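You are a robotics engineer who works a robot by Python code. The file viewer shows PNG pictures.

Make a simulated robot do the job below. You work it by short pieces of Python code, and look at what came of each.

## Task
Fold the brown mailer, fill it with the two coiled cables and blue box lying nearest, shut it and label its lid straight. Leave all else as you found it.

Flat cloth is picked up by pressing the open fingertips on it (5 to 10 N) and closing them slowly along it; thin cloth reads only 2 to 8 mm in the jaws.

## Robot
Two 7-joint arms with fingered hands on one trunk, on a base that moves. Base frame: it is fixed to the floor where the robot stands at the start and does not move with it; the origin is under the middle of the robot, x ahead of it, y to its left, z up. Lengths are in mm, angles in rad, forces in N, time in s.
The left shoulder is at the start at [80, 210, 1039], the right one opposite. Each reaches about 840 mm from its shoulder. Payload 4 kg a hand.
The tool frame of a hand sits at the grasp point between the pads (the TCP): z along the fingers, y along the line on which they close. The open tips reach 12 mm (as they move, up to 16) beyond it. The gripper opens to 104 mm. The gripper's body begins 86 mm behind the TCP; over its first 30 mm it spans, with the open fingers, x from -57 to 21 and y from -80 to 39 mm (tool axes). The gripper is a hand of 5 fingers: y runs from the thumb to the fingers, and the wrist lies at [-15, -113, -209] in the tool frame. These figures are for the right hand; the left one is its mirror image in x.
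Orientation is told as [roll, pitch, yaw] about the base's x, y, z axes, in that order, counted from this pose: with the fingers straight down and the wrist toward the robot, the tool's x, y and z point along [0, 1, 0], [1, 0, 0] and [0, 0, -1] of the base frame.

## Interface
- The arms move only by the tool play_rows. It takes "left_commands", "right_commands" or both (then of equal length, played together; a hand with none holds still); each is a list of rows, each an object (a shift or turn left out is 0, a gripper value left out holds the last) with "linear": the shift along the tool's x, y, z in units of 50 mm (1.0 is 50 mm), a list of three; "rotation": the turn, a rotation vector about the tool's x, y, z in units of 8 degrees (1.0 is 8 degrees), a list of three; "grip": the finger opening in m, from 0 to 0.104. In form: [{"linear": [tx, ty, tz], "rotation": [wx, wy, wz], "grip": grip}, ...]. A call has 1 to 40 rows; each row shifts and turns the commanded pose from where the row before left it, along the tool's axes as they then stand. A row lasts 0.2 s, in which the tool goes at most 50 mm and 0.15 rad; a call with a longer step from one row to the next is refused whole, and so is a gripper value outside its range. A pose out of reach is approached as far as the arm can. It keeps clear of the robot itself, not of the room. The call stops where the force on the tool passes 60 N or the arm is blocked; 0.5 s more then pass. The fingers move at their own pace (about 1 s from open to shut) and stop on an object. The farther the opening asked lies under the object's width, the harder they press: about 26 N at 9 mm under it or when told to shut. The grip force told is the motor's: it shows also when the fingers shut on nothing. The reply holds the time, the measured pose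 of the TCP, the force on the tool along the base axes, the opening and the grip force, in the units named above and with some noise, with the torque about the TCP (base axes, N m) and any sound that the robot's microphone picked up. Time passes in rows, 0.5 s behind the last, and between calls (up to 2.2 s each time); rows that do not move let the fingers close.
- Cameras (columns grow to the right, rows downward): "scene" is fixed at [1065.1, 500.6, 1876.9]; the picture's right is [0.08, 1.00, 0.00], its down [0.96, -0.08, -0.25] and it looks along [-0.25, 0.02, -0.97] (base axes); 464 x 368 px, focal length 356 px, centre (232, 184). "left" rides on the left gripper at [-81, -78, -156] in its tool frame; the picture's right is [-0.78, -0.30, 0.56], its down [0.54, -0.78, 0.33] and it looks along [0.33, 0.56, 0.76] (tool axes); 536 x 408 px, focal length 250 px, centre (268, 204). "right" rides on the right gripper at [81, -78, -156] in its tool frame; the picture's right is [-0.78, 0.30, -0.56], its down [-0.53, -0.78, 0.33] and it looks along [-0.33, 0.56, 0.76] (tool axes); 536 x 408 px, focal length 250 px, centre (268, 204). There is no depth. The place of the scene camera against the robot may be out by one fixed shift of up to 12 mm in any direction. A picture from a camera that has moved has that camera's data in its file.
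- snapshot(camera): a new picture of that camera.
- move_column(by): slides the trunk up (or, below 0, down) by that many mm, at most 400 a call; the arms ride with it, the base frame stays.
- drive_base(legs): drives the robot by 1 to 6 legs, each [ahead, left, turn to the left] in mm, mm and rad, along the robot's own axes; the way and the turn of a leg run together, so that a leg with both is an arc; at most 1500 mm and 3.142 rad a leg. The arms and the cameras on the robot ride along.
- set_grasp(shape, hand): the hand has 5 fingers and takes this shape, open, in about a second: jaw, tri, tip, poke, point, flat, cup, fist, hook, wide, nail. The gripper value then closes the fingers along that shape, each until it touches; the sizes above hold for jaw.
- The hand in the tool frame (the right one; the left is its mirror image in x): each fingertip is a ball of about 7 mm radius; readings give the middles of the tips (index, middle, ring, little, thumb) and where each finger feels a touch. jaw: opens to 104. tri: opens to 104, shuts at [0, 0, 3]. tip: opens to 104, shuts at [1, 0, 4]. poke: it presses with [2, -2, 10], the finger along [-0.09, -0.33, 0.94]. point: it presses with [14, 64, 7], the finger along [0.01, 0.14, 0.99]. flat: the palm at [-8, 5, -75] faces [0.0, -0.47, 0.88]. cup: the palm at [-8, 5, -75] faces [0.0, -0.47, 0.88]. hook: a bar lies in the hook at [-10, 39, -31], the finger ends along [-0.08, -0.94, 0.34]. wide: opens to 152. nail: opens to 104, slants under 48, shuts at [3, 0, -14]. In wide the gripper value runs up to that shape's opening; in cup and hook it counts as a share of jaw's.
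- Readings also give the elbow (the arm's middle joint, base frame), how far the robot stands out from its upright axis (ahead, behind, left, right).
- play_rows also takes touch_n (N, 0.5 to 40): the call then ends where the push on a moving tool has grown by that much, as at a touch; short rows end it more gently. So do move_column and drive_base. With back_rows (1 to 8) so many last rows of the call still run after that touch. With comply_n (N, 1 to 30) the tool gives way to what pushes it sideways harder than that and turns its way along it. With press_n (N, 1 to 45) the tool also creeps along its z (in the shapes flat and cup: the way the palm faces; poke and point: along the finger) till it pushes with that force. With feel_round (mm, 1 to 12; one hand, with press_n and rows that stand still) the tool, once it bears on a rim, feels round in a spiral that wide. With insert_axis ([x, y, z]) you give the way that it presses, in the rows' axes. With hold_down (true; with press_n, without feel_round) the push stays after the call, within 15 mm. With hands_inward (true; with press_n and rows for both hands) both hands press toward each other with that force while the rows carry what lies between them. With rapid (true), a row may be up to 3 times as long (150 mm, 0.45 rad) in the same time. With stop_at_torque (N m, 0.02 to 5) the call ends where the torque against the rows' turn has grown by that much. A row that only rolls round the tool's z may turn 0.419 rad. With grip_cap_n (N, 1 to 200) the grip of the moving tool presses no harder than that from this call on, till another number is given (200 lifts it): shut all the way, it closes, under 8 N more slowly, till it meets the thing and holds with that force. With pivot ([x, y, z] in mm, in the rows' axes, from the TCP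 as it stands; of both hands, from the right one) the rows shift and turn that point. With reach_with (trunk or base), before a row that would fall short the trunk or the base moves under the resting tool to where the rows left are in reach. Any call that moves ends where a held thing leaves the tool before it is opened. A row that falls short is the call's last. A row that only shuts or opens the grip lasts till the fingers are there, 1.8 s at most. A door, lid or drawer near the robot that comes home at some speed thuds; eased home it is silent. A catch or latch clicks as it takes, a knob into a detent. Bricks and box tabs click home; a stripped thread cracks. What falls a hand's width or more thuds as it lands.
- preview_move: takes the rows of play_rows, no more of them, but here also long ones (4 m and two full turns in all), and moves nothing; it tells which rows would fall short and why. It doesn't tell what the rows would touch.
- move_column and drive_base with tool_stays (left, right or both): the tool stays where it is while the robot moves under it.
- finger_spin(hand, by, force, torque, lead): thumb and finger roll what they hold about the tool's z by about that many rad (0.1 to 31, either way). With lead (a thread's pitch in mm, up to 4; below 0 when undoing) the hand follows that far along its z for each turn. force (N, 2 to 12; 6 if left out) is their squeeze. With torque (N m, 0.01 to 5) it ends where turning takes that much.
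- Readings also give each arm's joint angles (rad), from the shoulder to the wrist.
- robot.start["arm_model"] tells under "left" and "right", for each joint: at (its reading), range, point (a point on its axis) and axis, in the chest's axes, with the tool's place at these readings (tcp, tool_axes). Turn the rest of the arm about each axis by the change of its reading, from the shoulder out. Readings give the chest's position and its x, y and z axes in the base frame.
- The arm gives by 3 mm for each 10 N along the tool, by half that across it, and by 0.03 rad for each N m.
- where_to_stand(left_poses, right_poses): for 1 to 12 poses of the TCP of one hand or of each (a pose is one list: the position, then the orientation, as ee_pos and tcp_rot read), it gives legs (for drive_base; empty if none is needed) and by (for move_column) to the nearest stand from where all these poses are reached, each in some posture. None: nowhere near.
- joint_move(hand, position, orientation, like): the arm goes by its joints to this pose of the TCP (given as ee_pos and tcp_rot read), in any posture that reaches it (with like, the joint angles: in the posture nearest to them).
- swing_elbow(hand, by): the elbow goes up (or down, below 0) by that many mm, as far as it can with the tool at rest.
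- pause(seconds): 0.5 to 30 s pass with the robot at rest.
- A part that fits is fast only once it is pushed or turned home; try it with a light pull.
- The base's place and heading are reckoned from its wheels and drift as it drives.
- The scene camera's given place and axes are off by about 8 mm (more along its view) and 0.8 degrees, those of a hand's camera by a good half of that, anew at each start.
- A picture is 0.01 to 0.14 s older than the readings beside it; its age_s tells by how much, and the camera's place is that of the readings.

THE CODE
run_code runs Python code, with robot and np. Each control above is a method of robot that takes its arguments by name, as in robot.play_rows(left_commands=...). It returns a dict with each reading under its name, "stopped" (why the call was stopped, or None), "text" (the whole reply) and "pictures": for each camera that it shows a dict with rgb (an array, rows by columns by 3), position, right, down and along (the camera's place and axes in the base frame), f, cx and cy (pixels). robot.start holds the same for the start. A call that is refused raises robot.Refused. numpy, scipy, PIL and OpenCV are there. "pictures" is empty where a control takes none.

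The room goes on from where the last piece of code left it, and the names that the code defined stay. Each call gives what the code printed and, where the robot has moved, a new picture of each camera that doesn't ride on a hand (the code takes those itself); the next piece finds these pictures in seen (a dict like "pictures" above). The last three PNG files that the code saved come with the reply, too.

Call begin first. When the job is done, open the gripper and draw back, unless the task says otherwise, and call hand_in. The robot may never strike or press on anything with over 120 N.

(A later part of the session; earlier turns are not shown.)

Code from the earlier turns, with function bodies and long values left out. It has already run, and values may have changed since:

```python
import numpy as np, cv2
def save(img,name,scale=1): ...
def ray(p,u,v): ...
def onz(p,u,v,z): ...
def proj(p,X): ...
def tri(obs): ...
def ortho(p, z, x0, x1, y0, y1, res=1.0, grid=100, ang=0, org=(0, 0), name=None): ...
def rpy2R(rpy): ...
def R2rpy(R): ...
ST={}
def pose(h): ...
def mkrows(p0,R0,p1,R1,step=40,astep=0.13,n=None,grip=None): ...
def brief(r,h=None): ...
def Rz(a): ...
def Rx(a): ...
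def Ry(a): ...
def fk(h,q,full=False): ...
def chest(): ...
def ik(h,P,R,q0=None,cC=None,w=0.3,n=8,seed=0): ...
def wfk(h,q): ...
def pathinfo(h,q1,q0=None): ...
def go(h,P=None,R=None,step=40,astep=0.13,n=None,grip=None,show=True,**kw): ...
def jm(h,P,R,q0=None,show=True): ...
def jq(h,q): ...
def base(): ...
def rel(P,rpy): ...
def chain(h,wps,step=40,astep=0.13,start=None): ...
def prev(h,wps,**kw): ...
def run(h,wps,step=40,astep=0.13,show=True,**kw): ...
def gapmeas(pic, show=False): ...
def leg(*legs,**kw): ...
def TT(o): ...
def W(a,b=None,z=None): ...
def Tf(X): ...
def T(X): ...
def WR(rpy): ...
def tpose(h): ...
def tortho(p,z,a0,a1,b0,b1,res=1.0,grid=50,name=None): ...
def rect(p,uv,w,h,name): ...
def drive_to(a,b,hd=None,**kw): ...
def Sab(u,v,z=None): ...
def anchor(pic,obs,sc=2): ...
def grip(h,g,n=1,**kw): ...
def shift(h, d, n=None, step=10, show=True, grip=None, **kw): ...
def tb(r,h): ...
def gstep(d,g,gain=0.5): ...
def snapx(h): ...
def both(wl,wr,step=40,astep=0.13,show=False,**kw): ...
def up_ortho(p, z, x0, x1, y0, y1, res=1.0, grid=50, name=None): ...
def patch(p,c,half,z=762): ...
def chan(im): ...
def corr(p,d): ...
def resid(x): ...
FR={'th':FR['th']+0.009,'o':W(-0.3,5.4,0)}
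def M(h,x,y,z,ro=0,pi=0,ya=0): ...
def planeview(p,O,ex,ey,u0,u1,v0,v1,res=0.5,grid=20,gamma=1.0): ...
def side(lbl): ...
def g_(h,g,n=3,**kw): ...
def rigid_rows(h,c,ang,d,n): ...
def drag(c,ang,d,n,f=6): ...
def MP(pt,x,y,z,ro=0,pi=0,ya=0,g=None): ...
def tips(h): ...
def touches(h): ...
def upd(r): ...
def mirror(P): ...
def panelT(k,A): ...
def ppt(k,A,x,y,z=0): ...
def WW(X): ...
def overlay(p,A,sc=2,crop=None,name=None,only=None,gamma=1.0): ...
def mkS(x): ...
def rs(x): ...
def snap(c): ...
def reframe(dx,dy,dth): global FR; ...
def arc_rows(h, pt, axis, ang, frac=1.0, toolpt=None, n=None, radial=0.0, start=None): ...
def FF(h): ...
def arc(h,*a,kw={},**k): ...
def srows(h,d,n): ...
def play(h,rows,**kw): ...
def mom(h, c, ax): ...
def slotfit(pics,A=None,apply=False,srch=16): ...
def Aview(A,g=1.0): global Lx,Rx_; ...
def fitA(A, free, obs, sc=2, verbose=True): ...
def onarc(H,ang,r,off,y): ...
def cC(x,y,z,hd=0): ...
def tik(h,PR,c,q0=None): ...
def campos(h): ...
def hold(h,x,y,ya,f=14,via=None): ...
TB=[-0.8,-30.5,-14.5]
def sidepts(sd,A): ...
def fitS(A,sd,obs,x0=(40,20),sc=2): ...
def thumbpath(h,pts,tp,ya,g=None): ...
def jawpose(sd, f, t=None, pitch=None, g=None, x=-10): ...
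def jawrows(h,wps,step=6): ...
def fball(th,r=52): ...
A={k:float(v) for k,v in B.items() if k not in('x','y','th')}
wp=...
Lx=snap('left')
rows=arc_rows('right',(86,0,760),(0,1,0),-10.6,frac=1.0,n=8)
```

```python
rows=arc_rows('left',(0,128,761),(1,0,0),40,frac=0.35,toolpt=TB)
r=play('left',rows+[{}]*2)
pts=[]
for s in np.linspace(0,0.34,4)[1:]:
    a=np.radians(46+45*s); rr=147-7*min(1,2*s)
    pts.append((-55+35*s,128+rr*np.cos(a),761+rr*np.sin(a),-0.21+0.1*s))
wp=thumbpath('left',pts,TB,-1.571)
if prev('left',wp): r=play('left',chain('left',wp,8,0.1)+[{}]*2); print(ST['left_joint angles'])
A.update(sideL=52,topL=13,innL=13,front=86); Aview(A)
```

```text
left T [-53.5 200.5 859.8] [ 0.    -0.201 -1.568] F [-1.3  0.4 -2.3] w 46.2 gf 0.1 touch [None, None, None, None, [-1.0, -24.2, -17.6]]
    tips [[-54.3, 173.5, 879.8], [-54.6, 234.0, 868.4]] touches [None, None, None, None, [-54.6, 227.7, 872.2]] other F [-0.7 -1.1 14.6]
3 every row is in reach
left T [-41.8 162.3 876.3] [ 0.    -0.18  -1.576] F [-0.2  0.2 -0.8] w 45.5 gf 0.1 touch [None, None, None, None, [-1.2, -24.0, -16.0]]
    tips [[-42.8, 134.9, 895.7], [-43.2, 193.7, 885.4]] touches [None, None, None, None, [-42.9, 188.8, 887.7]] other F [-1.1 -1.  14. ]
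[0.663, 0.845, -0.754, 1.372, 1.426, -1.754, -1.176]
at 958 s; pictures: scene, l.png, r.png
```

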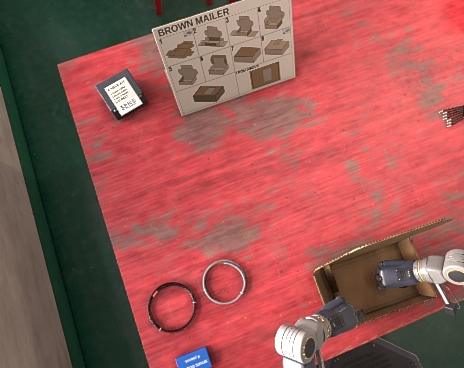

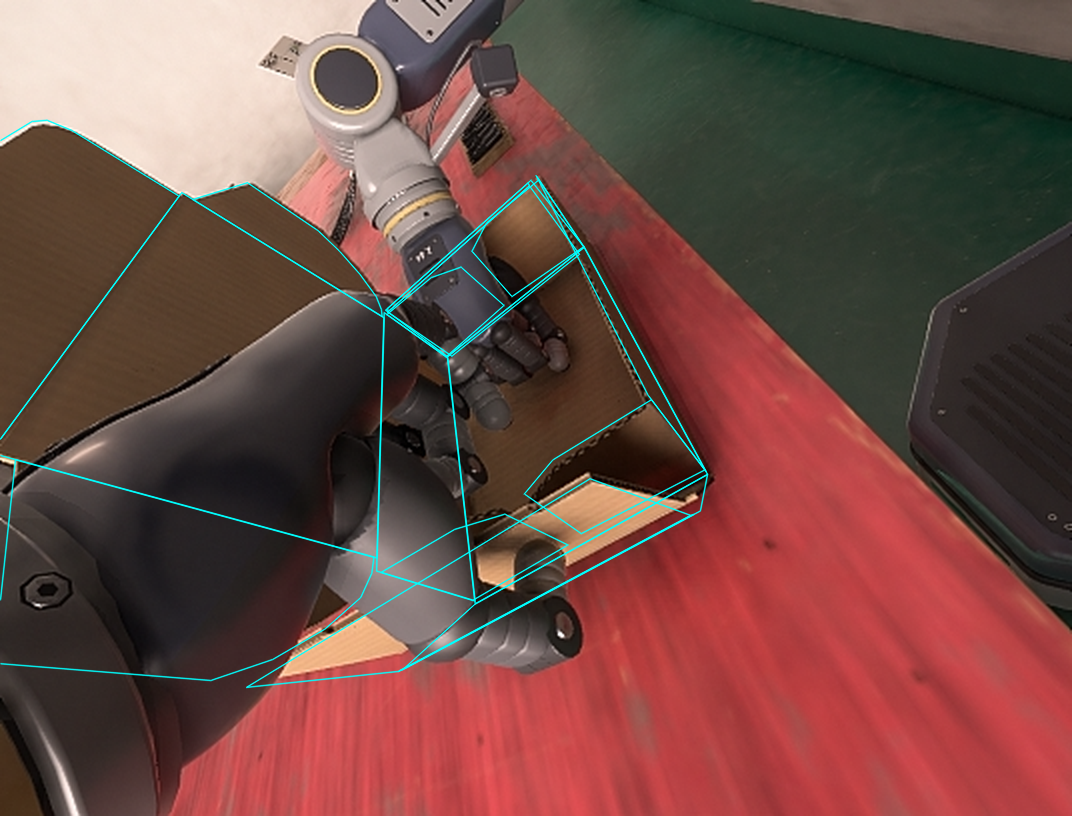

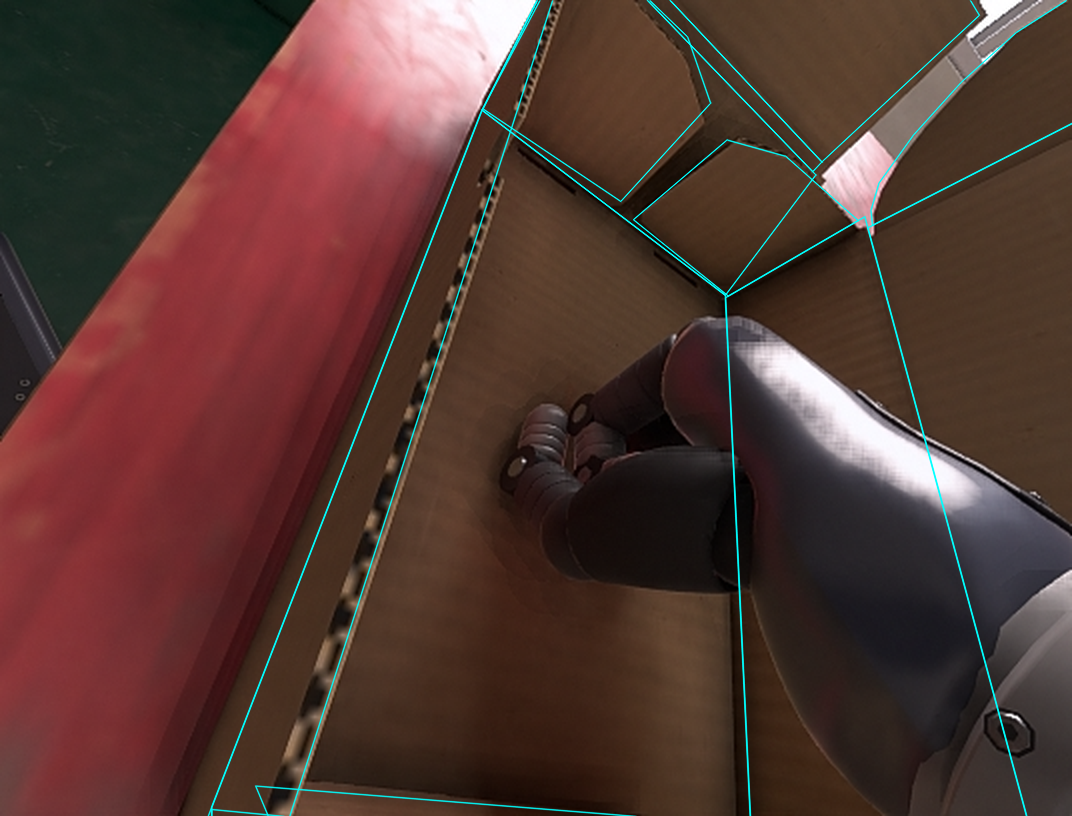

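```python
pts=[]
for s in np.linspace(0.34,1,7)[1:]:
    a=np.radians(46+45*s); rr=147-7*min(1,2*s)
    pts.append((-55+35*s,128+rr*np.cos(a),761+rr*np.sin(a),-0.21+0.1*s))
wp=thumbpath('left',pts,TB,-1.571)
r=play('left',chain('left',wp,8,0.1)+[{}]*2,touch_n=4)
if not r['stopped']:
    T3L=[-0.8,-22.5,-14.5]
    wp=[MP(TB,-20,112,898,0,-0.08,-1.571),MP(TB,-20,100,892,0,-0.04,-1.571),MP(T3L,-20,90,885,0,0,-1.571,0.03),MP(T3L,-20,82,878,0,0.03,-1.571)]
    if prev('left',wp): r=play('left',chain('left',wp,4,0.1)+[{}]*2)
A.update(sideL=89,topL=31,innL=31); Aview(A)
```

```text
left T [-19.3  93.8 887.7] [-0.002 -0.103 -1.569] F [-0.8  0.9 -0.7] w 45.0 gf 0.1 touch [None, None, None, None, [1.4, -25.1, -8.1]]
    tips [[-20.1, 65.0, 905.0], [-20.2, 125.9, 899.0]] touches [None, None, None, None, [-17.9, 119.6, 893.2]] other F [-1.5 -1.3 15.1]
4 every row is in reach
left T [-20.8  59.8 865.3] [ 0.005  0.024 -1.574] F [1.  1.4 2.1] w 29.6 gf 0.0 touch [None, None, None, None, [1.7, -16.5, -6.6]]
    tips [[-22.9, 37.4, 878.5], [-22.4, 82.8, 880.8]] touches [None, None, None, None, [-19.1, 76.2, 872.3]] other F [-2.  -0.5 14.2]
at 966 s; pictures: scene, l.png, r.png
```

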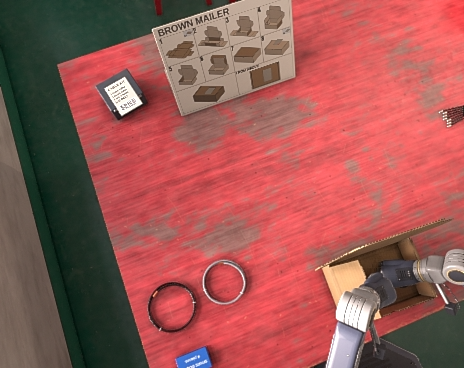

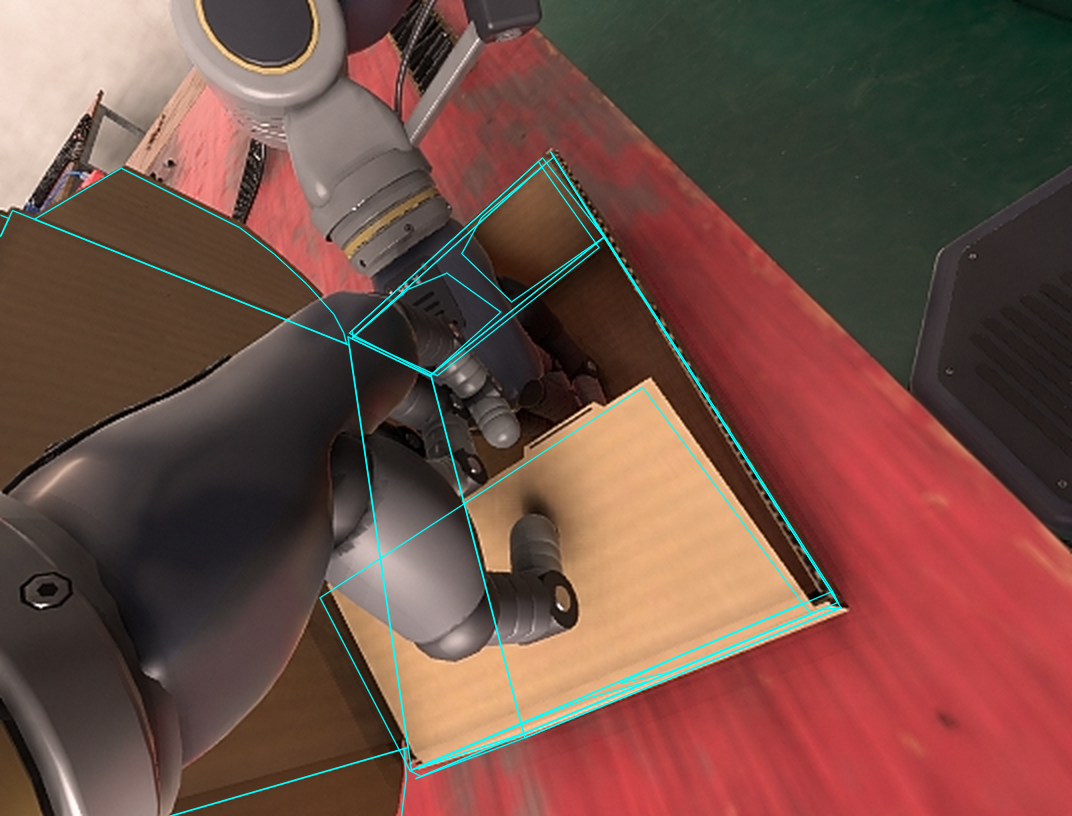

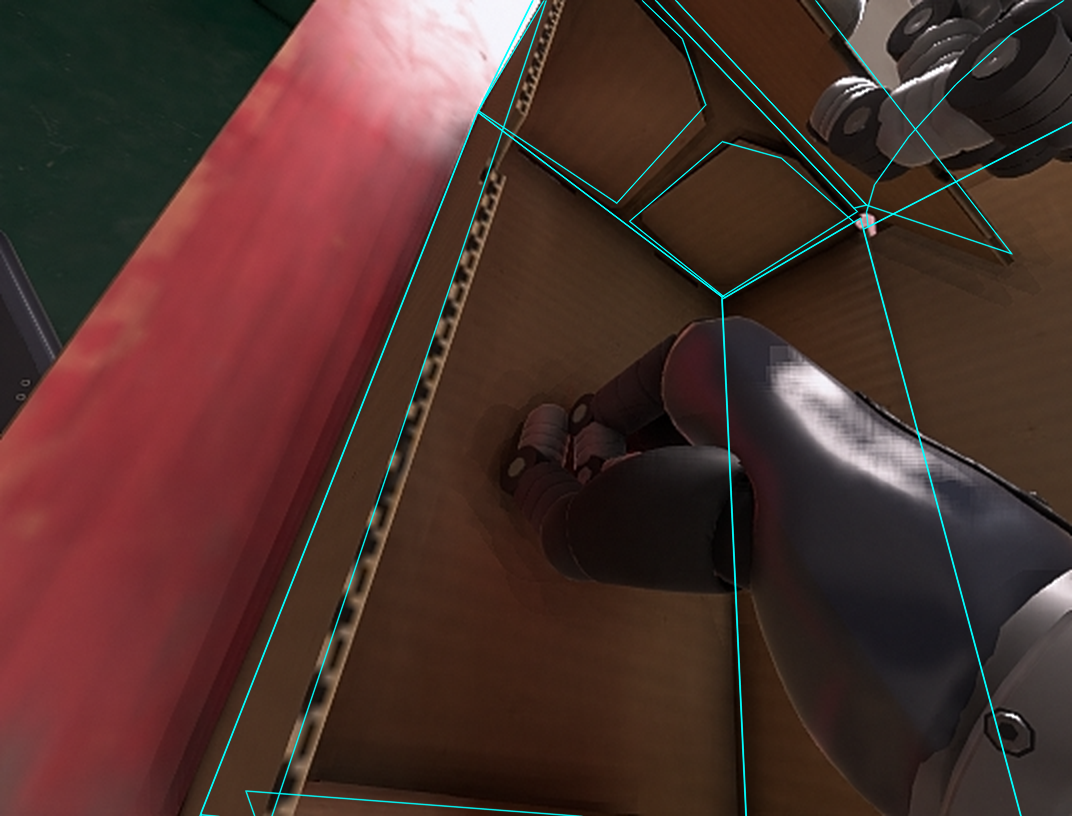

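```python
reframe(-1.5,0,0); A['front']=87.5
wp=[MP(T3L,-20,100,892,0,0,-1.571),MP(T3L,-20,125,902,0,-0.05,-1.571),MP(T3L,-20,160,900,0,-0.1,-1.571,0.046),MP(TB,-20,195,893,0,-0.15,-1.571)]
r=play('left',chain('left',wp,7,0.1)+[{}]*2)
run('left',[MP(TB,-20,195,945,0,-0.15,-1.571),M('left',-20,240,950,0,-0.3,-1.5)],step=20,show=False)
upd(robot.set_grasp(shape='jaw',hand='left'))
wp=[jawpose('L',(-62,935),pitch=-0.35,g=100),jawpose('L',(-58,897),pitch=-0.35,g=100)]
if prev('left',wp): run('left',wp,step=15)
A.update(sideL=59,topL=13,innL=13); Lx=snap('left'); overlay(Lx,A,2,None,'l0.png'); print(np.round(tips('left'),1))
```

```text
left T [-19.  164.3 881.5] [-0.005 -0.147 -1.568] F [0.6 0.8 3. ] w 45.6 gf 0.0 touch [None, [10.3, 2.9, -24.3], None, None, None]
    tips [[-19.8, 136.7, 898.8], [-20.0, 197.7, 892.0]] touches [None, [-8.6, 165.0, 905.9], None, None, None] other F [-2.6 -1.  15.4]
2 every row is in reach
left pos [1124.8, 804.7, 880.9] rot [0.001, -0.355, 2.018] F [0.6, 0.3, -0.6] w 98.2 gf 0.1
right_touch [None, None, None, None, [15.4, 16.1, -12.7]]
   q [0.74, 0.969, -0.716, 1.014, 1.621, -1.813, -1.454] elbow [-283.2  390.4  952.6]
[[-14.1 187.3 896.6]
 [  1.7 186.8 896.9]
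 [ 19.2 187.8 900.7]
 [ 33.1 199.  914.9]
 [ -8.1 293.8 859.2]]
at 975 s; pictures: scene, l0.png
```

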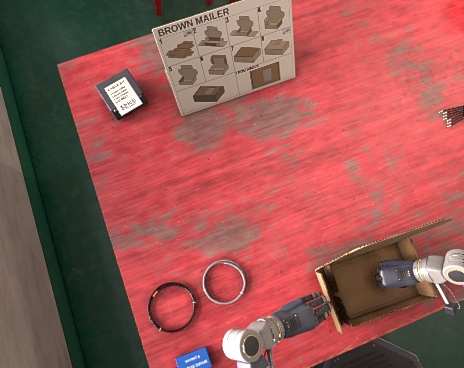

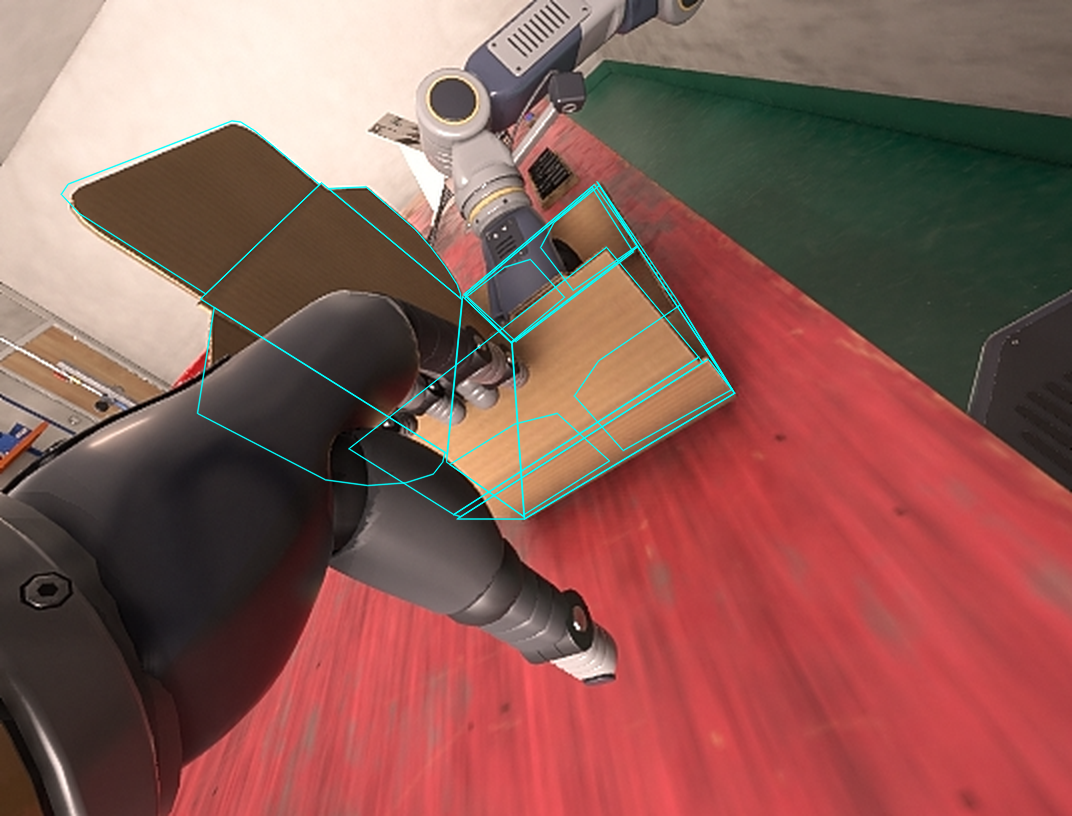

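```python
wp=[jawpose('L',(-30,898),pitch=-0.37,g=100),jawpose('L',(-3,897),pitch=-0.4,g=100),jawpose('L',(22,890),pitch=-0.43,g=92),jawpose('L',fball(62),t=(-32,836)),jawpose('L',fball(80),t=(-11,827))]
rows=jawrows('left',wp,6); print(len(rows),robot.preview_move(left_commands=rows)['text'][:22])
r=play('left',rows+[{}]*2,grip_cap_n=25)
Lx=snap('left'); overlay(Lx,dict(A,sideL=89,topL=42,innL=42),2,None,'l0.png')
if abs(FF('left')[2])<6:
    wp=[jawpose('L',fball(92),t=(-9,825)),jawpose('L',fball(105),t=(-8.5,820)),jawpose('L',fball(120),t=(-8.5,812)),jawpose('L',fball(135),t=(-8.5,804))]
    r=play('left',jawrows('left',wp,4)+[{}]*2); print(np.round(tips('left'),1))
A.update(sideL=90,topL=68,innL=68); Aview(A)
```

```text
26 every row is in reach

left T [ -9.4 106.3 847.2] [ 0.005 -0.479 -1.577] F [0.4 0.5 0.8] w 58.4 gf 0.0 touch [None, [7.0, 35.3, 11.5], None, None, None]
    tips [[-14.9, 72.1, 861.3], [-9.7, 138.3, 827.3]] touches [None, [-2.6, 69.7, 853.3], None, None, None] other F [-2.3 -2.7 14.7]
left T [-11.  109.1 813.6] [ 0.003 -0.11  -1.571] F [-0.6  0.4  3.4] w 38.4 gf 1.6 touch [[-6.7, 23.2, 7.8], [11.1, 23.1, 9.1], [26.6, 19.8, 4.8], None, [-0.8, -20.3, 4.0]]
    tips [[-16.9, 81.1, 813.1], [-10.6, 135.7, 807.2]] touches [[-17.7, 85.1, 808.4], [0.1, 85.1, 807.1], [15.6, 88.9, 811.1], None, [-11.8, 128.8, 807.4]] other F [-1.7 -1.2 15.7]
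[[-1.690e+01  8.110e+01  8.131e+02]
 [-6.000e-01  8.080e+01  8.125e+02]
 [ 1.530e+01  8.430e+01  8.172e+02]
 [ 3.120e+01  8.490e+01  8.284e+02]
 [-1.060e+01  1.357e+02  8.072e+02]]
at 984 s; pictures: scene, l0.png, l.png, r.png
```

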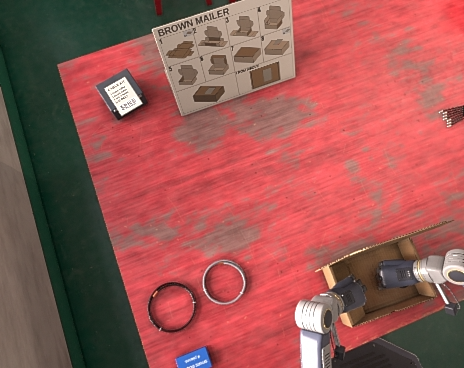

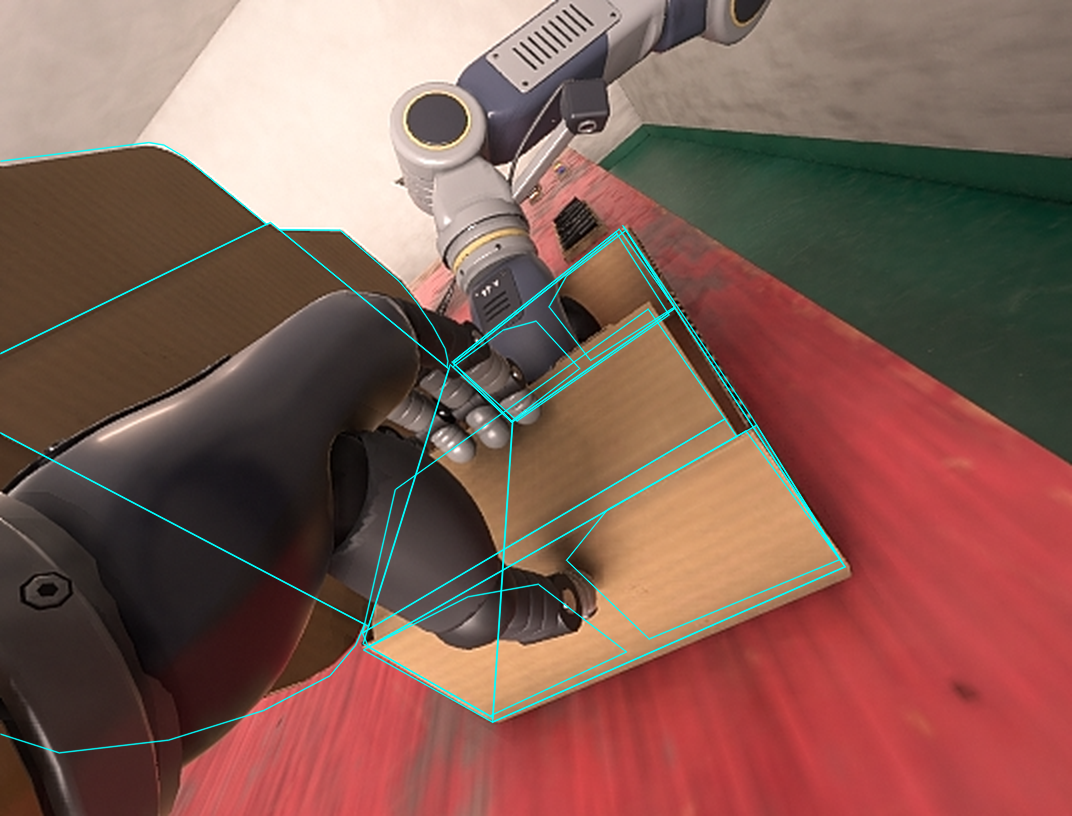

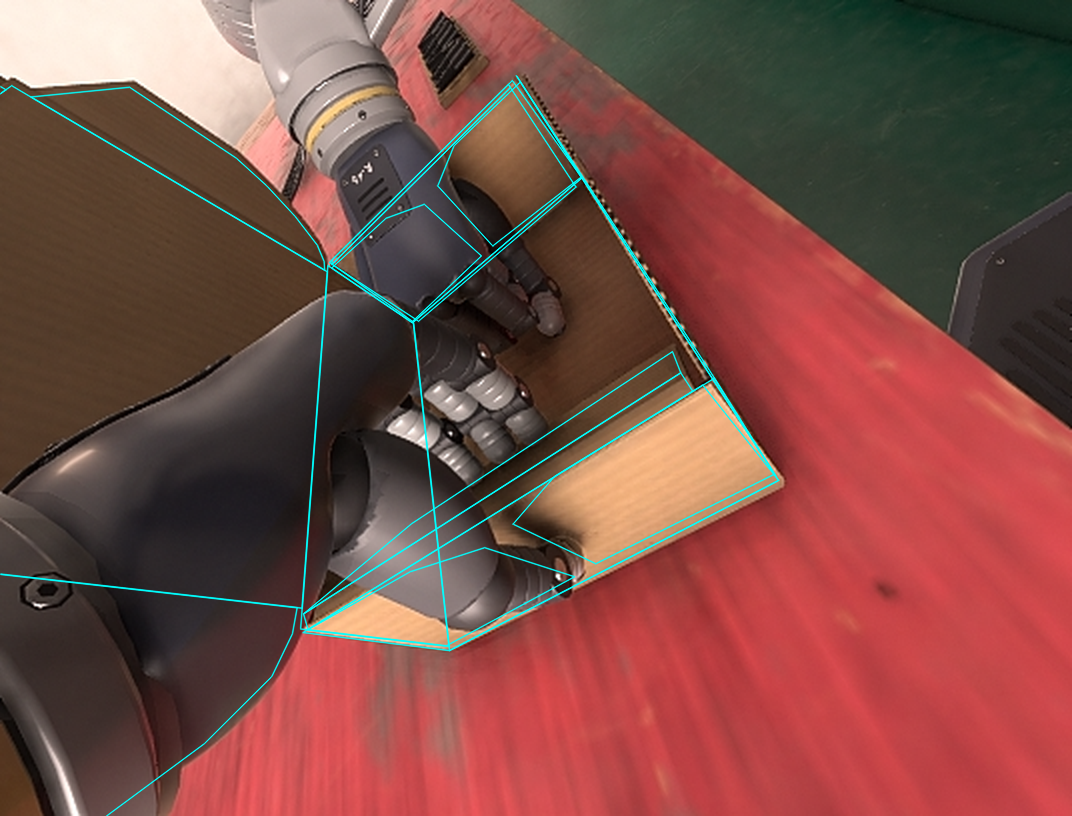

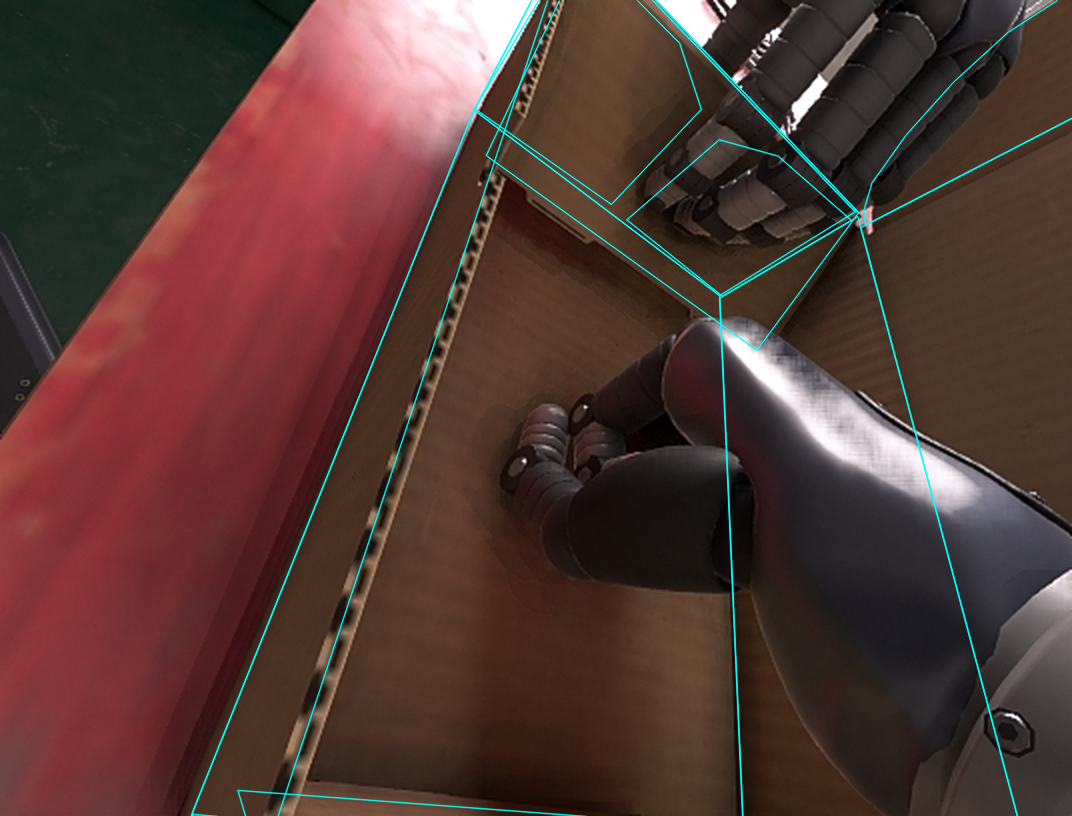

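```python
wp=[jawpose('L',fball(150),t=(-8,797)),jawpose('L',fball(162),t=(-8,793))]
r=play('left',jawrows('left',wp,4)+[{}]*2)
r=play('left',[{'grip':0.0}]+srows('left',[0,1.5,1.0],1)+[{}]*2)
for i in range(4):
    t=tips('left')[4]; F=FF('left')
    rows=arc_rows('left',(0,t[1],t[2]),(-1,0,0),4.5,frac=1.0,n=2)
    d=np.array([0,np.clip(0.2*F[1],-1.5,1.5)+0.8,np.clip(0.25*F[2],-1.5,2)]); p,R=pose('left')
    rows[-1]['linear']=list(np.array(rows[-1]['linear'])+R.T@(Rz(FR['th'])@d)/50)
    r=play('left',rows+[{}]*2)
    if r['left_grip_width']<13: break
Aview(A)
```

```text
left T [-11.  117.8 796.3] [-0.006  0.    -1.564] F [0.5 1.8 4.6] w 26.9 gf 14.9 touch [[-5.0, 15.4, 5.1], [11.3, 15.1, 5.2], [27.0, 14.5, 2.3], None, [-0.1, -10.7, 1.4]]
    tips [[-16.9, 98.2, 793.0], [-11.7, 133.2, 794.7]] touches [[-15.9, 102.4, 791.2], [0.4, 102.8, 791.0], [16.1, 103.5, 793.8], None, [-11.2, 128.5, 794.9]] other F [-0.5 -0.8 14.8]
left T [-10.4 119.4 795.4] [-6.000e-03 -1.000e-03 -1.569e+00] F [-1.7 -0.2  1.8] w 21.6 gf 25.1 touch [[-6.2, 14.5, 5.2], [11.1, 13.9, 4.7], [27.3, 12.1, 2.3], None, [0.1, -9.9, 2.1]]
    tips [[-16.0, 100.8, 791.5], [-10.2, 133.8, 793.3]] touches [[-16.6, 104.9, 790.3], [0.7, 105.5, 790.6], [16.9, 107.3, 792.9], None, [-10.3, 129.3, 793.3]] other F [-0.8 -0.1 14.8]
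left T [ -9.5 120.8 797.1] [-0.002 -0.076 -1.571] F [-0.2  2.1 -0.4] w 19.7 gf 25.4 touch [[-6.4, 13.1, 4.4], [10.6, 12.7, 4.0], [28.3, 12.6, 1.0], None, [0.6, -9.0, 1.9]]
    tips [[-15.8, 103.3, 795.3], [-10.0, 133.4, 794.2]] touches [[-15.9, 107.4, 793.7], [1.1, 107.8, 794.1], [18.8, 108.1, 797.0], None, [-8.9, 129.6, 794.5]] other F [-1.2 -1.3 15. ]
left T [ -9.8 122.  796.7] [-0.005 -0.147 -1.565] F [-0.3  2.1  0.1] w 18.8 gf 24.7 touch [[-5.8, 9.8, 3.2], [10.7, 10.7, 2.2], [26.6, 10.8, 0.5], [42.4, 10.6, -11.7], [0.2, -7.3, 2.2]]
    tips [[-15.5, 107.1, 796.2], [-9.7, 133.7, 794.3]] touches [[-15.5, 111.8, 795.0], [1.0, 111.2, 796.0], [16.9, 111.4, 797.7], [32.7, 113.4, 809.6], [-9.6, 128.9, 793.5]] other F [-1.7 -1.3 14.9]
left T [-10.  122.5 797.1] [-0.002 -0.227 -1.571] F [1.2 2.5 0.2] w 17.8 gf 24.7 touch [[-6.3, 9.0, 2.6], [11.4, 10.3, 1.0], [27.6, 10.5, -1.1], [43.4, 11.2, -12.3], [-0.2, -6.1, 1.9]]
    tips [[-15.9, 108.5, 796.7], [-9.5, 133.5, 793.6]] touches [[-16.3, 113.2, 796.6], [1.4, 112.3, 798.4], [17.6, 112.5, 800.5], [33.5, 114.4, 811.5], [-10.2, 128.1, 793.9]] other F [-2.2 -2.1 15.9]
left T [ -8.9 125.5 798.1] [-0.009 -0.307 -1.569] F [-0.7  1.4 -0.7] w 13.9 gf 24.9 touch [[-6.6, 6.1, 1.4], [11.5, 7.0, 0.2], [28.0, 8.0, -1.8], [42.5, 13.1, -14.0], [0.1, -4.9, 2.6]]
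    tips [[-14.6, 115.0, 798.5], [-8.6, 133.4, 794.0]] touches [[-15.5, 119.2, 798.7], [2.6, 118.7, 799.9], [19.1, 118.4, 802.0], [33.7, 117.2, 815.0], [-8.8, 129.4, 794.1]] other F [-1.9 -1.2 15.9]
at 991 s; pictures: scene, l.png, r.png
```

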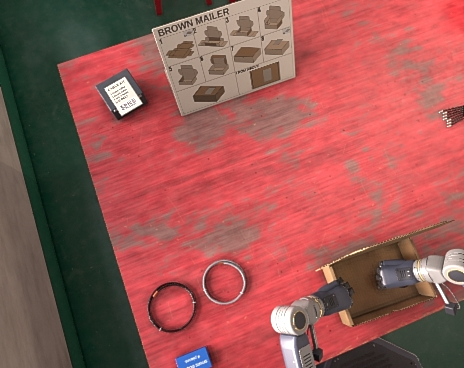

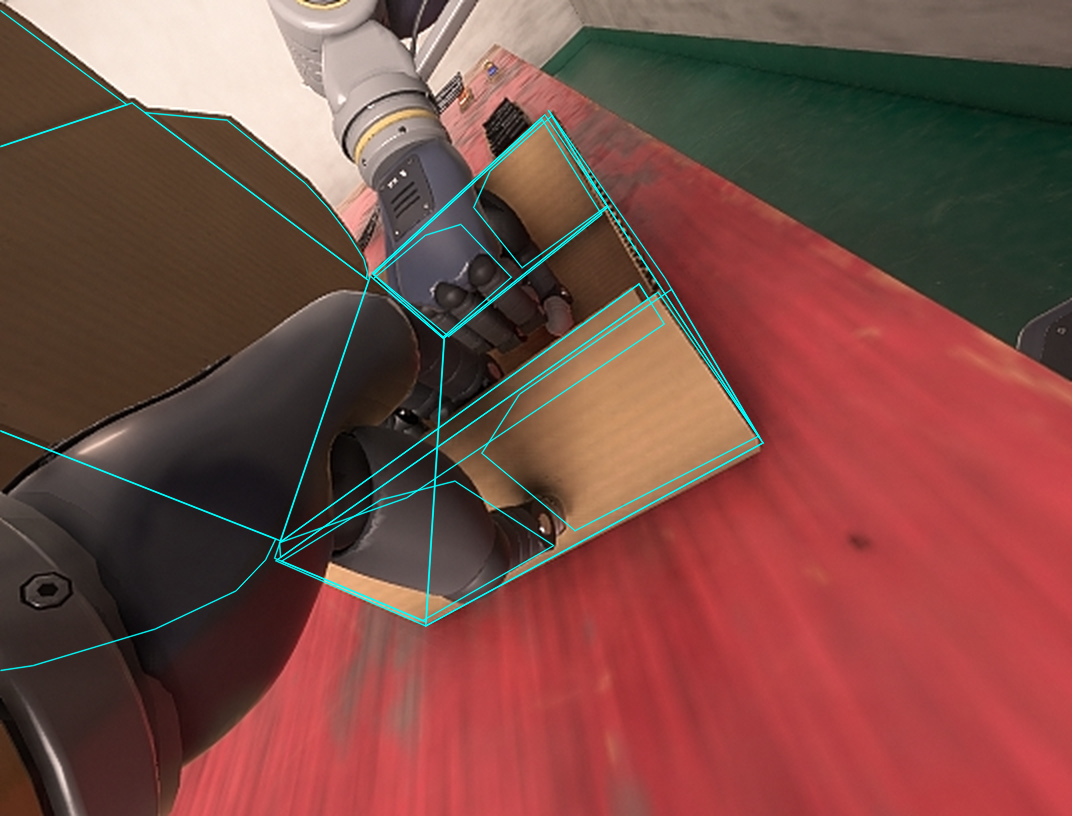

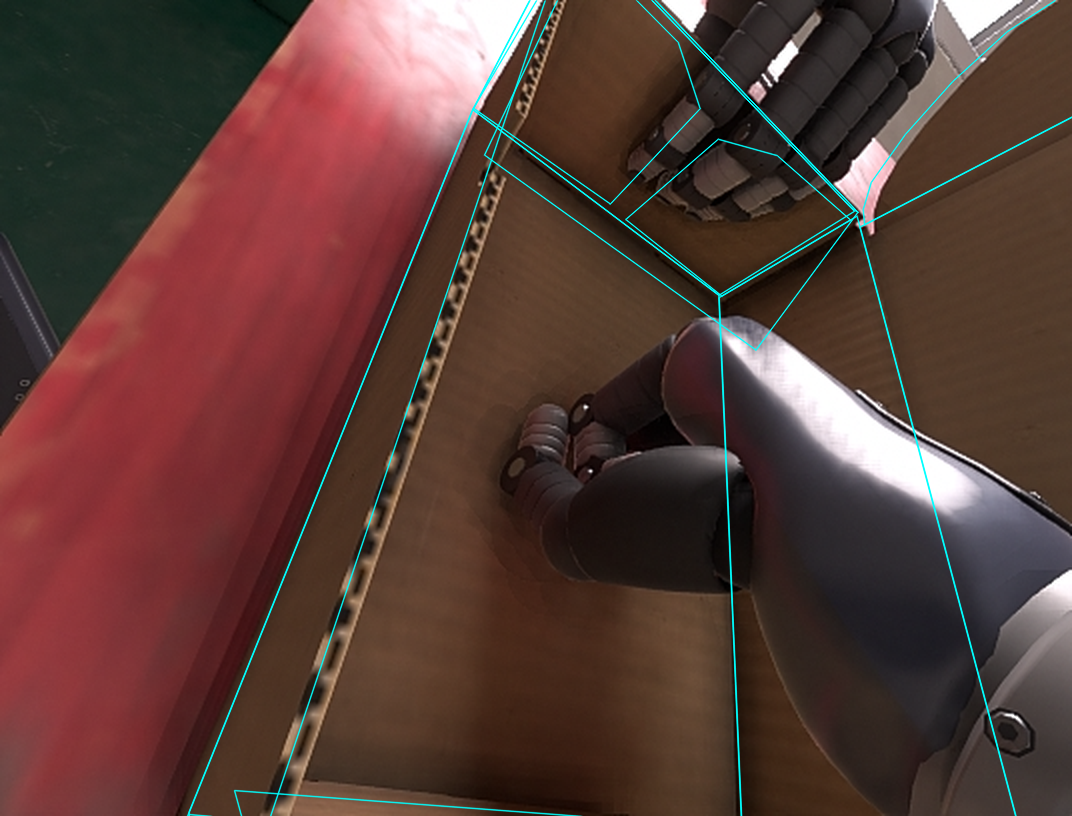

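```python
A.update(topL=90,innL=90)
for i in range(6):
    t=tips('left')[4]; F=FF('left')
    rows=arc_rows('left',(0,t[1],t[2]),(-1,0,0),-4.5,frac=1.0,n=2)
    d=np.array([0,np.clip(0.2*F[1],-1.5,1.5)+0.3,np.clip(0.25*(F[2]-1),-1.5,2)]); p,R=pose('left')
    rows[-1]['linear']=list(np.array(rows[-1]['linear'])+R.T@(Rz(FR['th'])@d)/50)
    r=play('left',rows+[{}]*2)
    if 'click' in r['text']: break
Rx_=snap('right'); overlay(Rx_,None,5,(220,400,40,170),'r.png',gamma=0.6);
```

```text
left T [ -9.3 125.4 798.2] [-0.01  -0.234 -1.569] F [-0.   2.5  0. ] w 10.1 gf 25.0 touch [[-4.9, 3.6, 1.4], [11.3, 6.6, 1.4], [26.7, 7.1, -1.6], [42.7, 10.3, -13.7], [0.1, -4.9, 3.0]]
    tips [[-13.9, 115.5, 797.2], [-9.0, 133.6, 794.7]] touches [[-14.2, 121.6, 797.7], [2.0, 118.7, 798.3], [17.5, 118.9, 801.1], [33.6, 118.5, 813.5], [-9.2, 129.5, 794.1]] other F [-0.9 -2.3 15.3]
left T [ -8.8 125.4 797.7] [-0.005 -0.155 -1.566] F [2.5 0.  0.6] w 9.3 gf 24.9 touch [[-5.5, 4.7, 1.7], [11.6, 5.6, 0.2], [26.5, 7.4, -1.5], [43.1, 8.9, -14.2], [0.3, -3.8, 3.0]]
    tips [[-15.1, 115.0, 796.3], [-8.6, 133.9, 794.9]] touches [[-14.3, 120.5, 796.8], [2.8, 119.9, 798.3], [17.7, 118.4, 800.2], [34.4, 119.0, 812.9], [-8.5, 128.7, 794.1]] other F [-3.  -1.9 14.1]
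left T [ -8.9 125.2 797.9] [-0.004 -0.077 -1.566] F [2.  0.7 0.7] w 8.2 gf 25.3 touch [[-7.0, 4.0, 3.3], [10.9, 6.0, 0.7], [26.3, 6.0, -1.8], [43.0, 6.5, -12.7], [-0.3, -3.8, 3.3]]
    tips [[-16.3, 116.0, 796.0], [-8.7, 133.8, 795.7]] touches [[-15.9, 120.9, 794.9], [2.0, 119.2, 797.6], [17.4, 119.4, 800.1], [34.1, 119.8, 810.9], [-9.3, 128.7, 794.3]] other F [-1.5 -1.  14.5]
left T [ -8.8 124.9 797.8] [ 1.000e-03 -1.000e-03 -1.569e+00] F [ 2.3 -0.8 -0.5] w 8.1 gf 24.4 touch [[-6.7, 5.0, 3.2], [11.4, 5.0, 1.8], [28.0, 5.9, -0.9], [42.9, 6.8, -12.7], [0.1, -3.9, 2.5]]
    tips [[-16.2, 116.0, 795.2], [-8.6, 133.7, 796.3]] touches [[-15.5, 119.9, 794.6], [2.6, 119.9, 796.0], [19.2, 119.0, 798.7], [34.0, 118.2, 810.5], [-8.8, 128.8, 795.3]] other F [-1.8 -0.7 15.4]
left T [ -9.1 125.1 798.4] [-1.000e-03  7.900e-02 -1.566e+00] F [ 4.4 -1.3  0.8] w 8.2 gf 25.0 touch [[-6.6, 4.5, 2.7], [11.1, 4.7, 1.8], [27.3, 5.7, -0.7], [42.8, 5.3, -12.9], [-0.2, -3.1, 2.0]]
   !! heard: click, click
    tips [[-16.4, 116.4, 795.1], [-8.8, 134.0, 797.6]] touches [[-15.7, 120.8, 795.4], [2.0, 120.6, 796.2], [18.3, 119.5, 798.6], [33.8, 119.0, 810.8], [-9.3, 128.4, 796.7]] other F [-1.9 -1.2 15.3]
at 997 s; pictures: scene, r.png
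```

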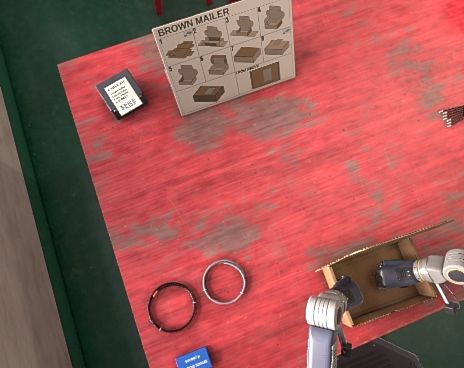

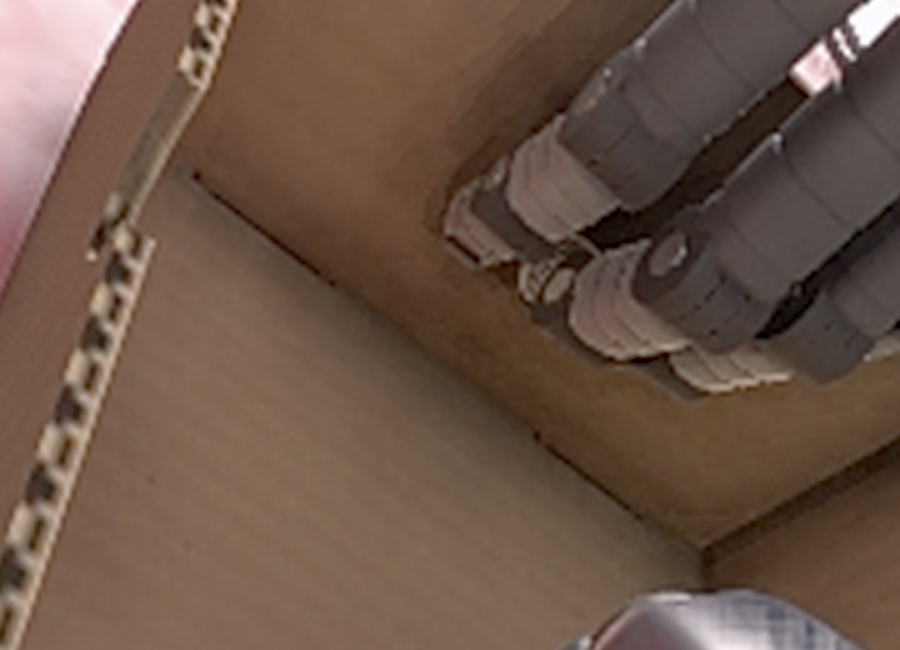

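```python
t=tips('left')[4]
r=play('left',arc_rows('left',(0,t[1],t[2]),(-1,0,0),-3,frac=1.0,n=2)+[{}]*2)
play('left',[{'grip':0.04}]*3)
run('left',[M('left',-10,125,802,0,0,-1.571),M('left',-10,125,875,0,0,-1.571),M('left',-40,140,915,0,0,-0.8)],step=15,show=False)
shift('right',[0,0,20],step=8,show=False)
run('right',[M('right',-15,-36,880,0,0,1.4),M('right',-40,-140,915,0,0,0.8)],step=25,show=False)
upd(robot.set_grasp(shape='tri',hand='right')); upd(robot.set_grasp(shape='tri',hand='left'))
Aview(A); overlay(Lx,None,2,None,'l0.png',gamma=0.7);
```

```text
left T [ -9.9 124.4 798.3] [-0.003  0.13  -1.566] F [ 3.  -0.5  1.5] w 7.9 gf 24.8 touch [[-7.3, 5.4, 3.1], [12.2, 4.7, 2.0], [27.4, 4.9, 0.3], [41.7, 3.9, -12.1], [-0.2, -5.2, 2.0]]
    tips [[-17.2, 115.9, 794.6], [-9.6, 133.3, 798.0]] touches [[-17.2, 119.4, 794.5], [2.3, 120.0, 795.7], [17.6, 119.7, 797.3], [31.9, 119.1, 809.7], [-10.1, 129.8, 797.0]] other F [-1.  -1.2 13.8]
left T [-10.9 124.5 796.5] [-0.003  0.135 -1.566] F [-1.  -0.1  0.1] w 38.2 gf 0.1 touch None
   !! heard: click, click
    tips [[-17.0, 98.2, 788.5], [-11.0, 152.4, 797.3]] touches None other F [-1.4 -0.1 14.4]
at 1009 s; pictures: scene, l.png, r.png, l0.png
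```

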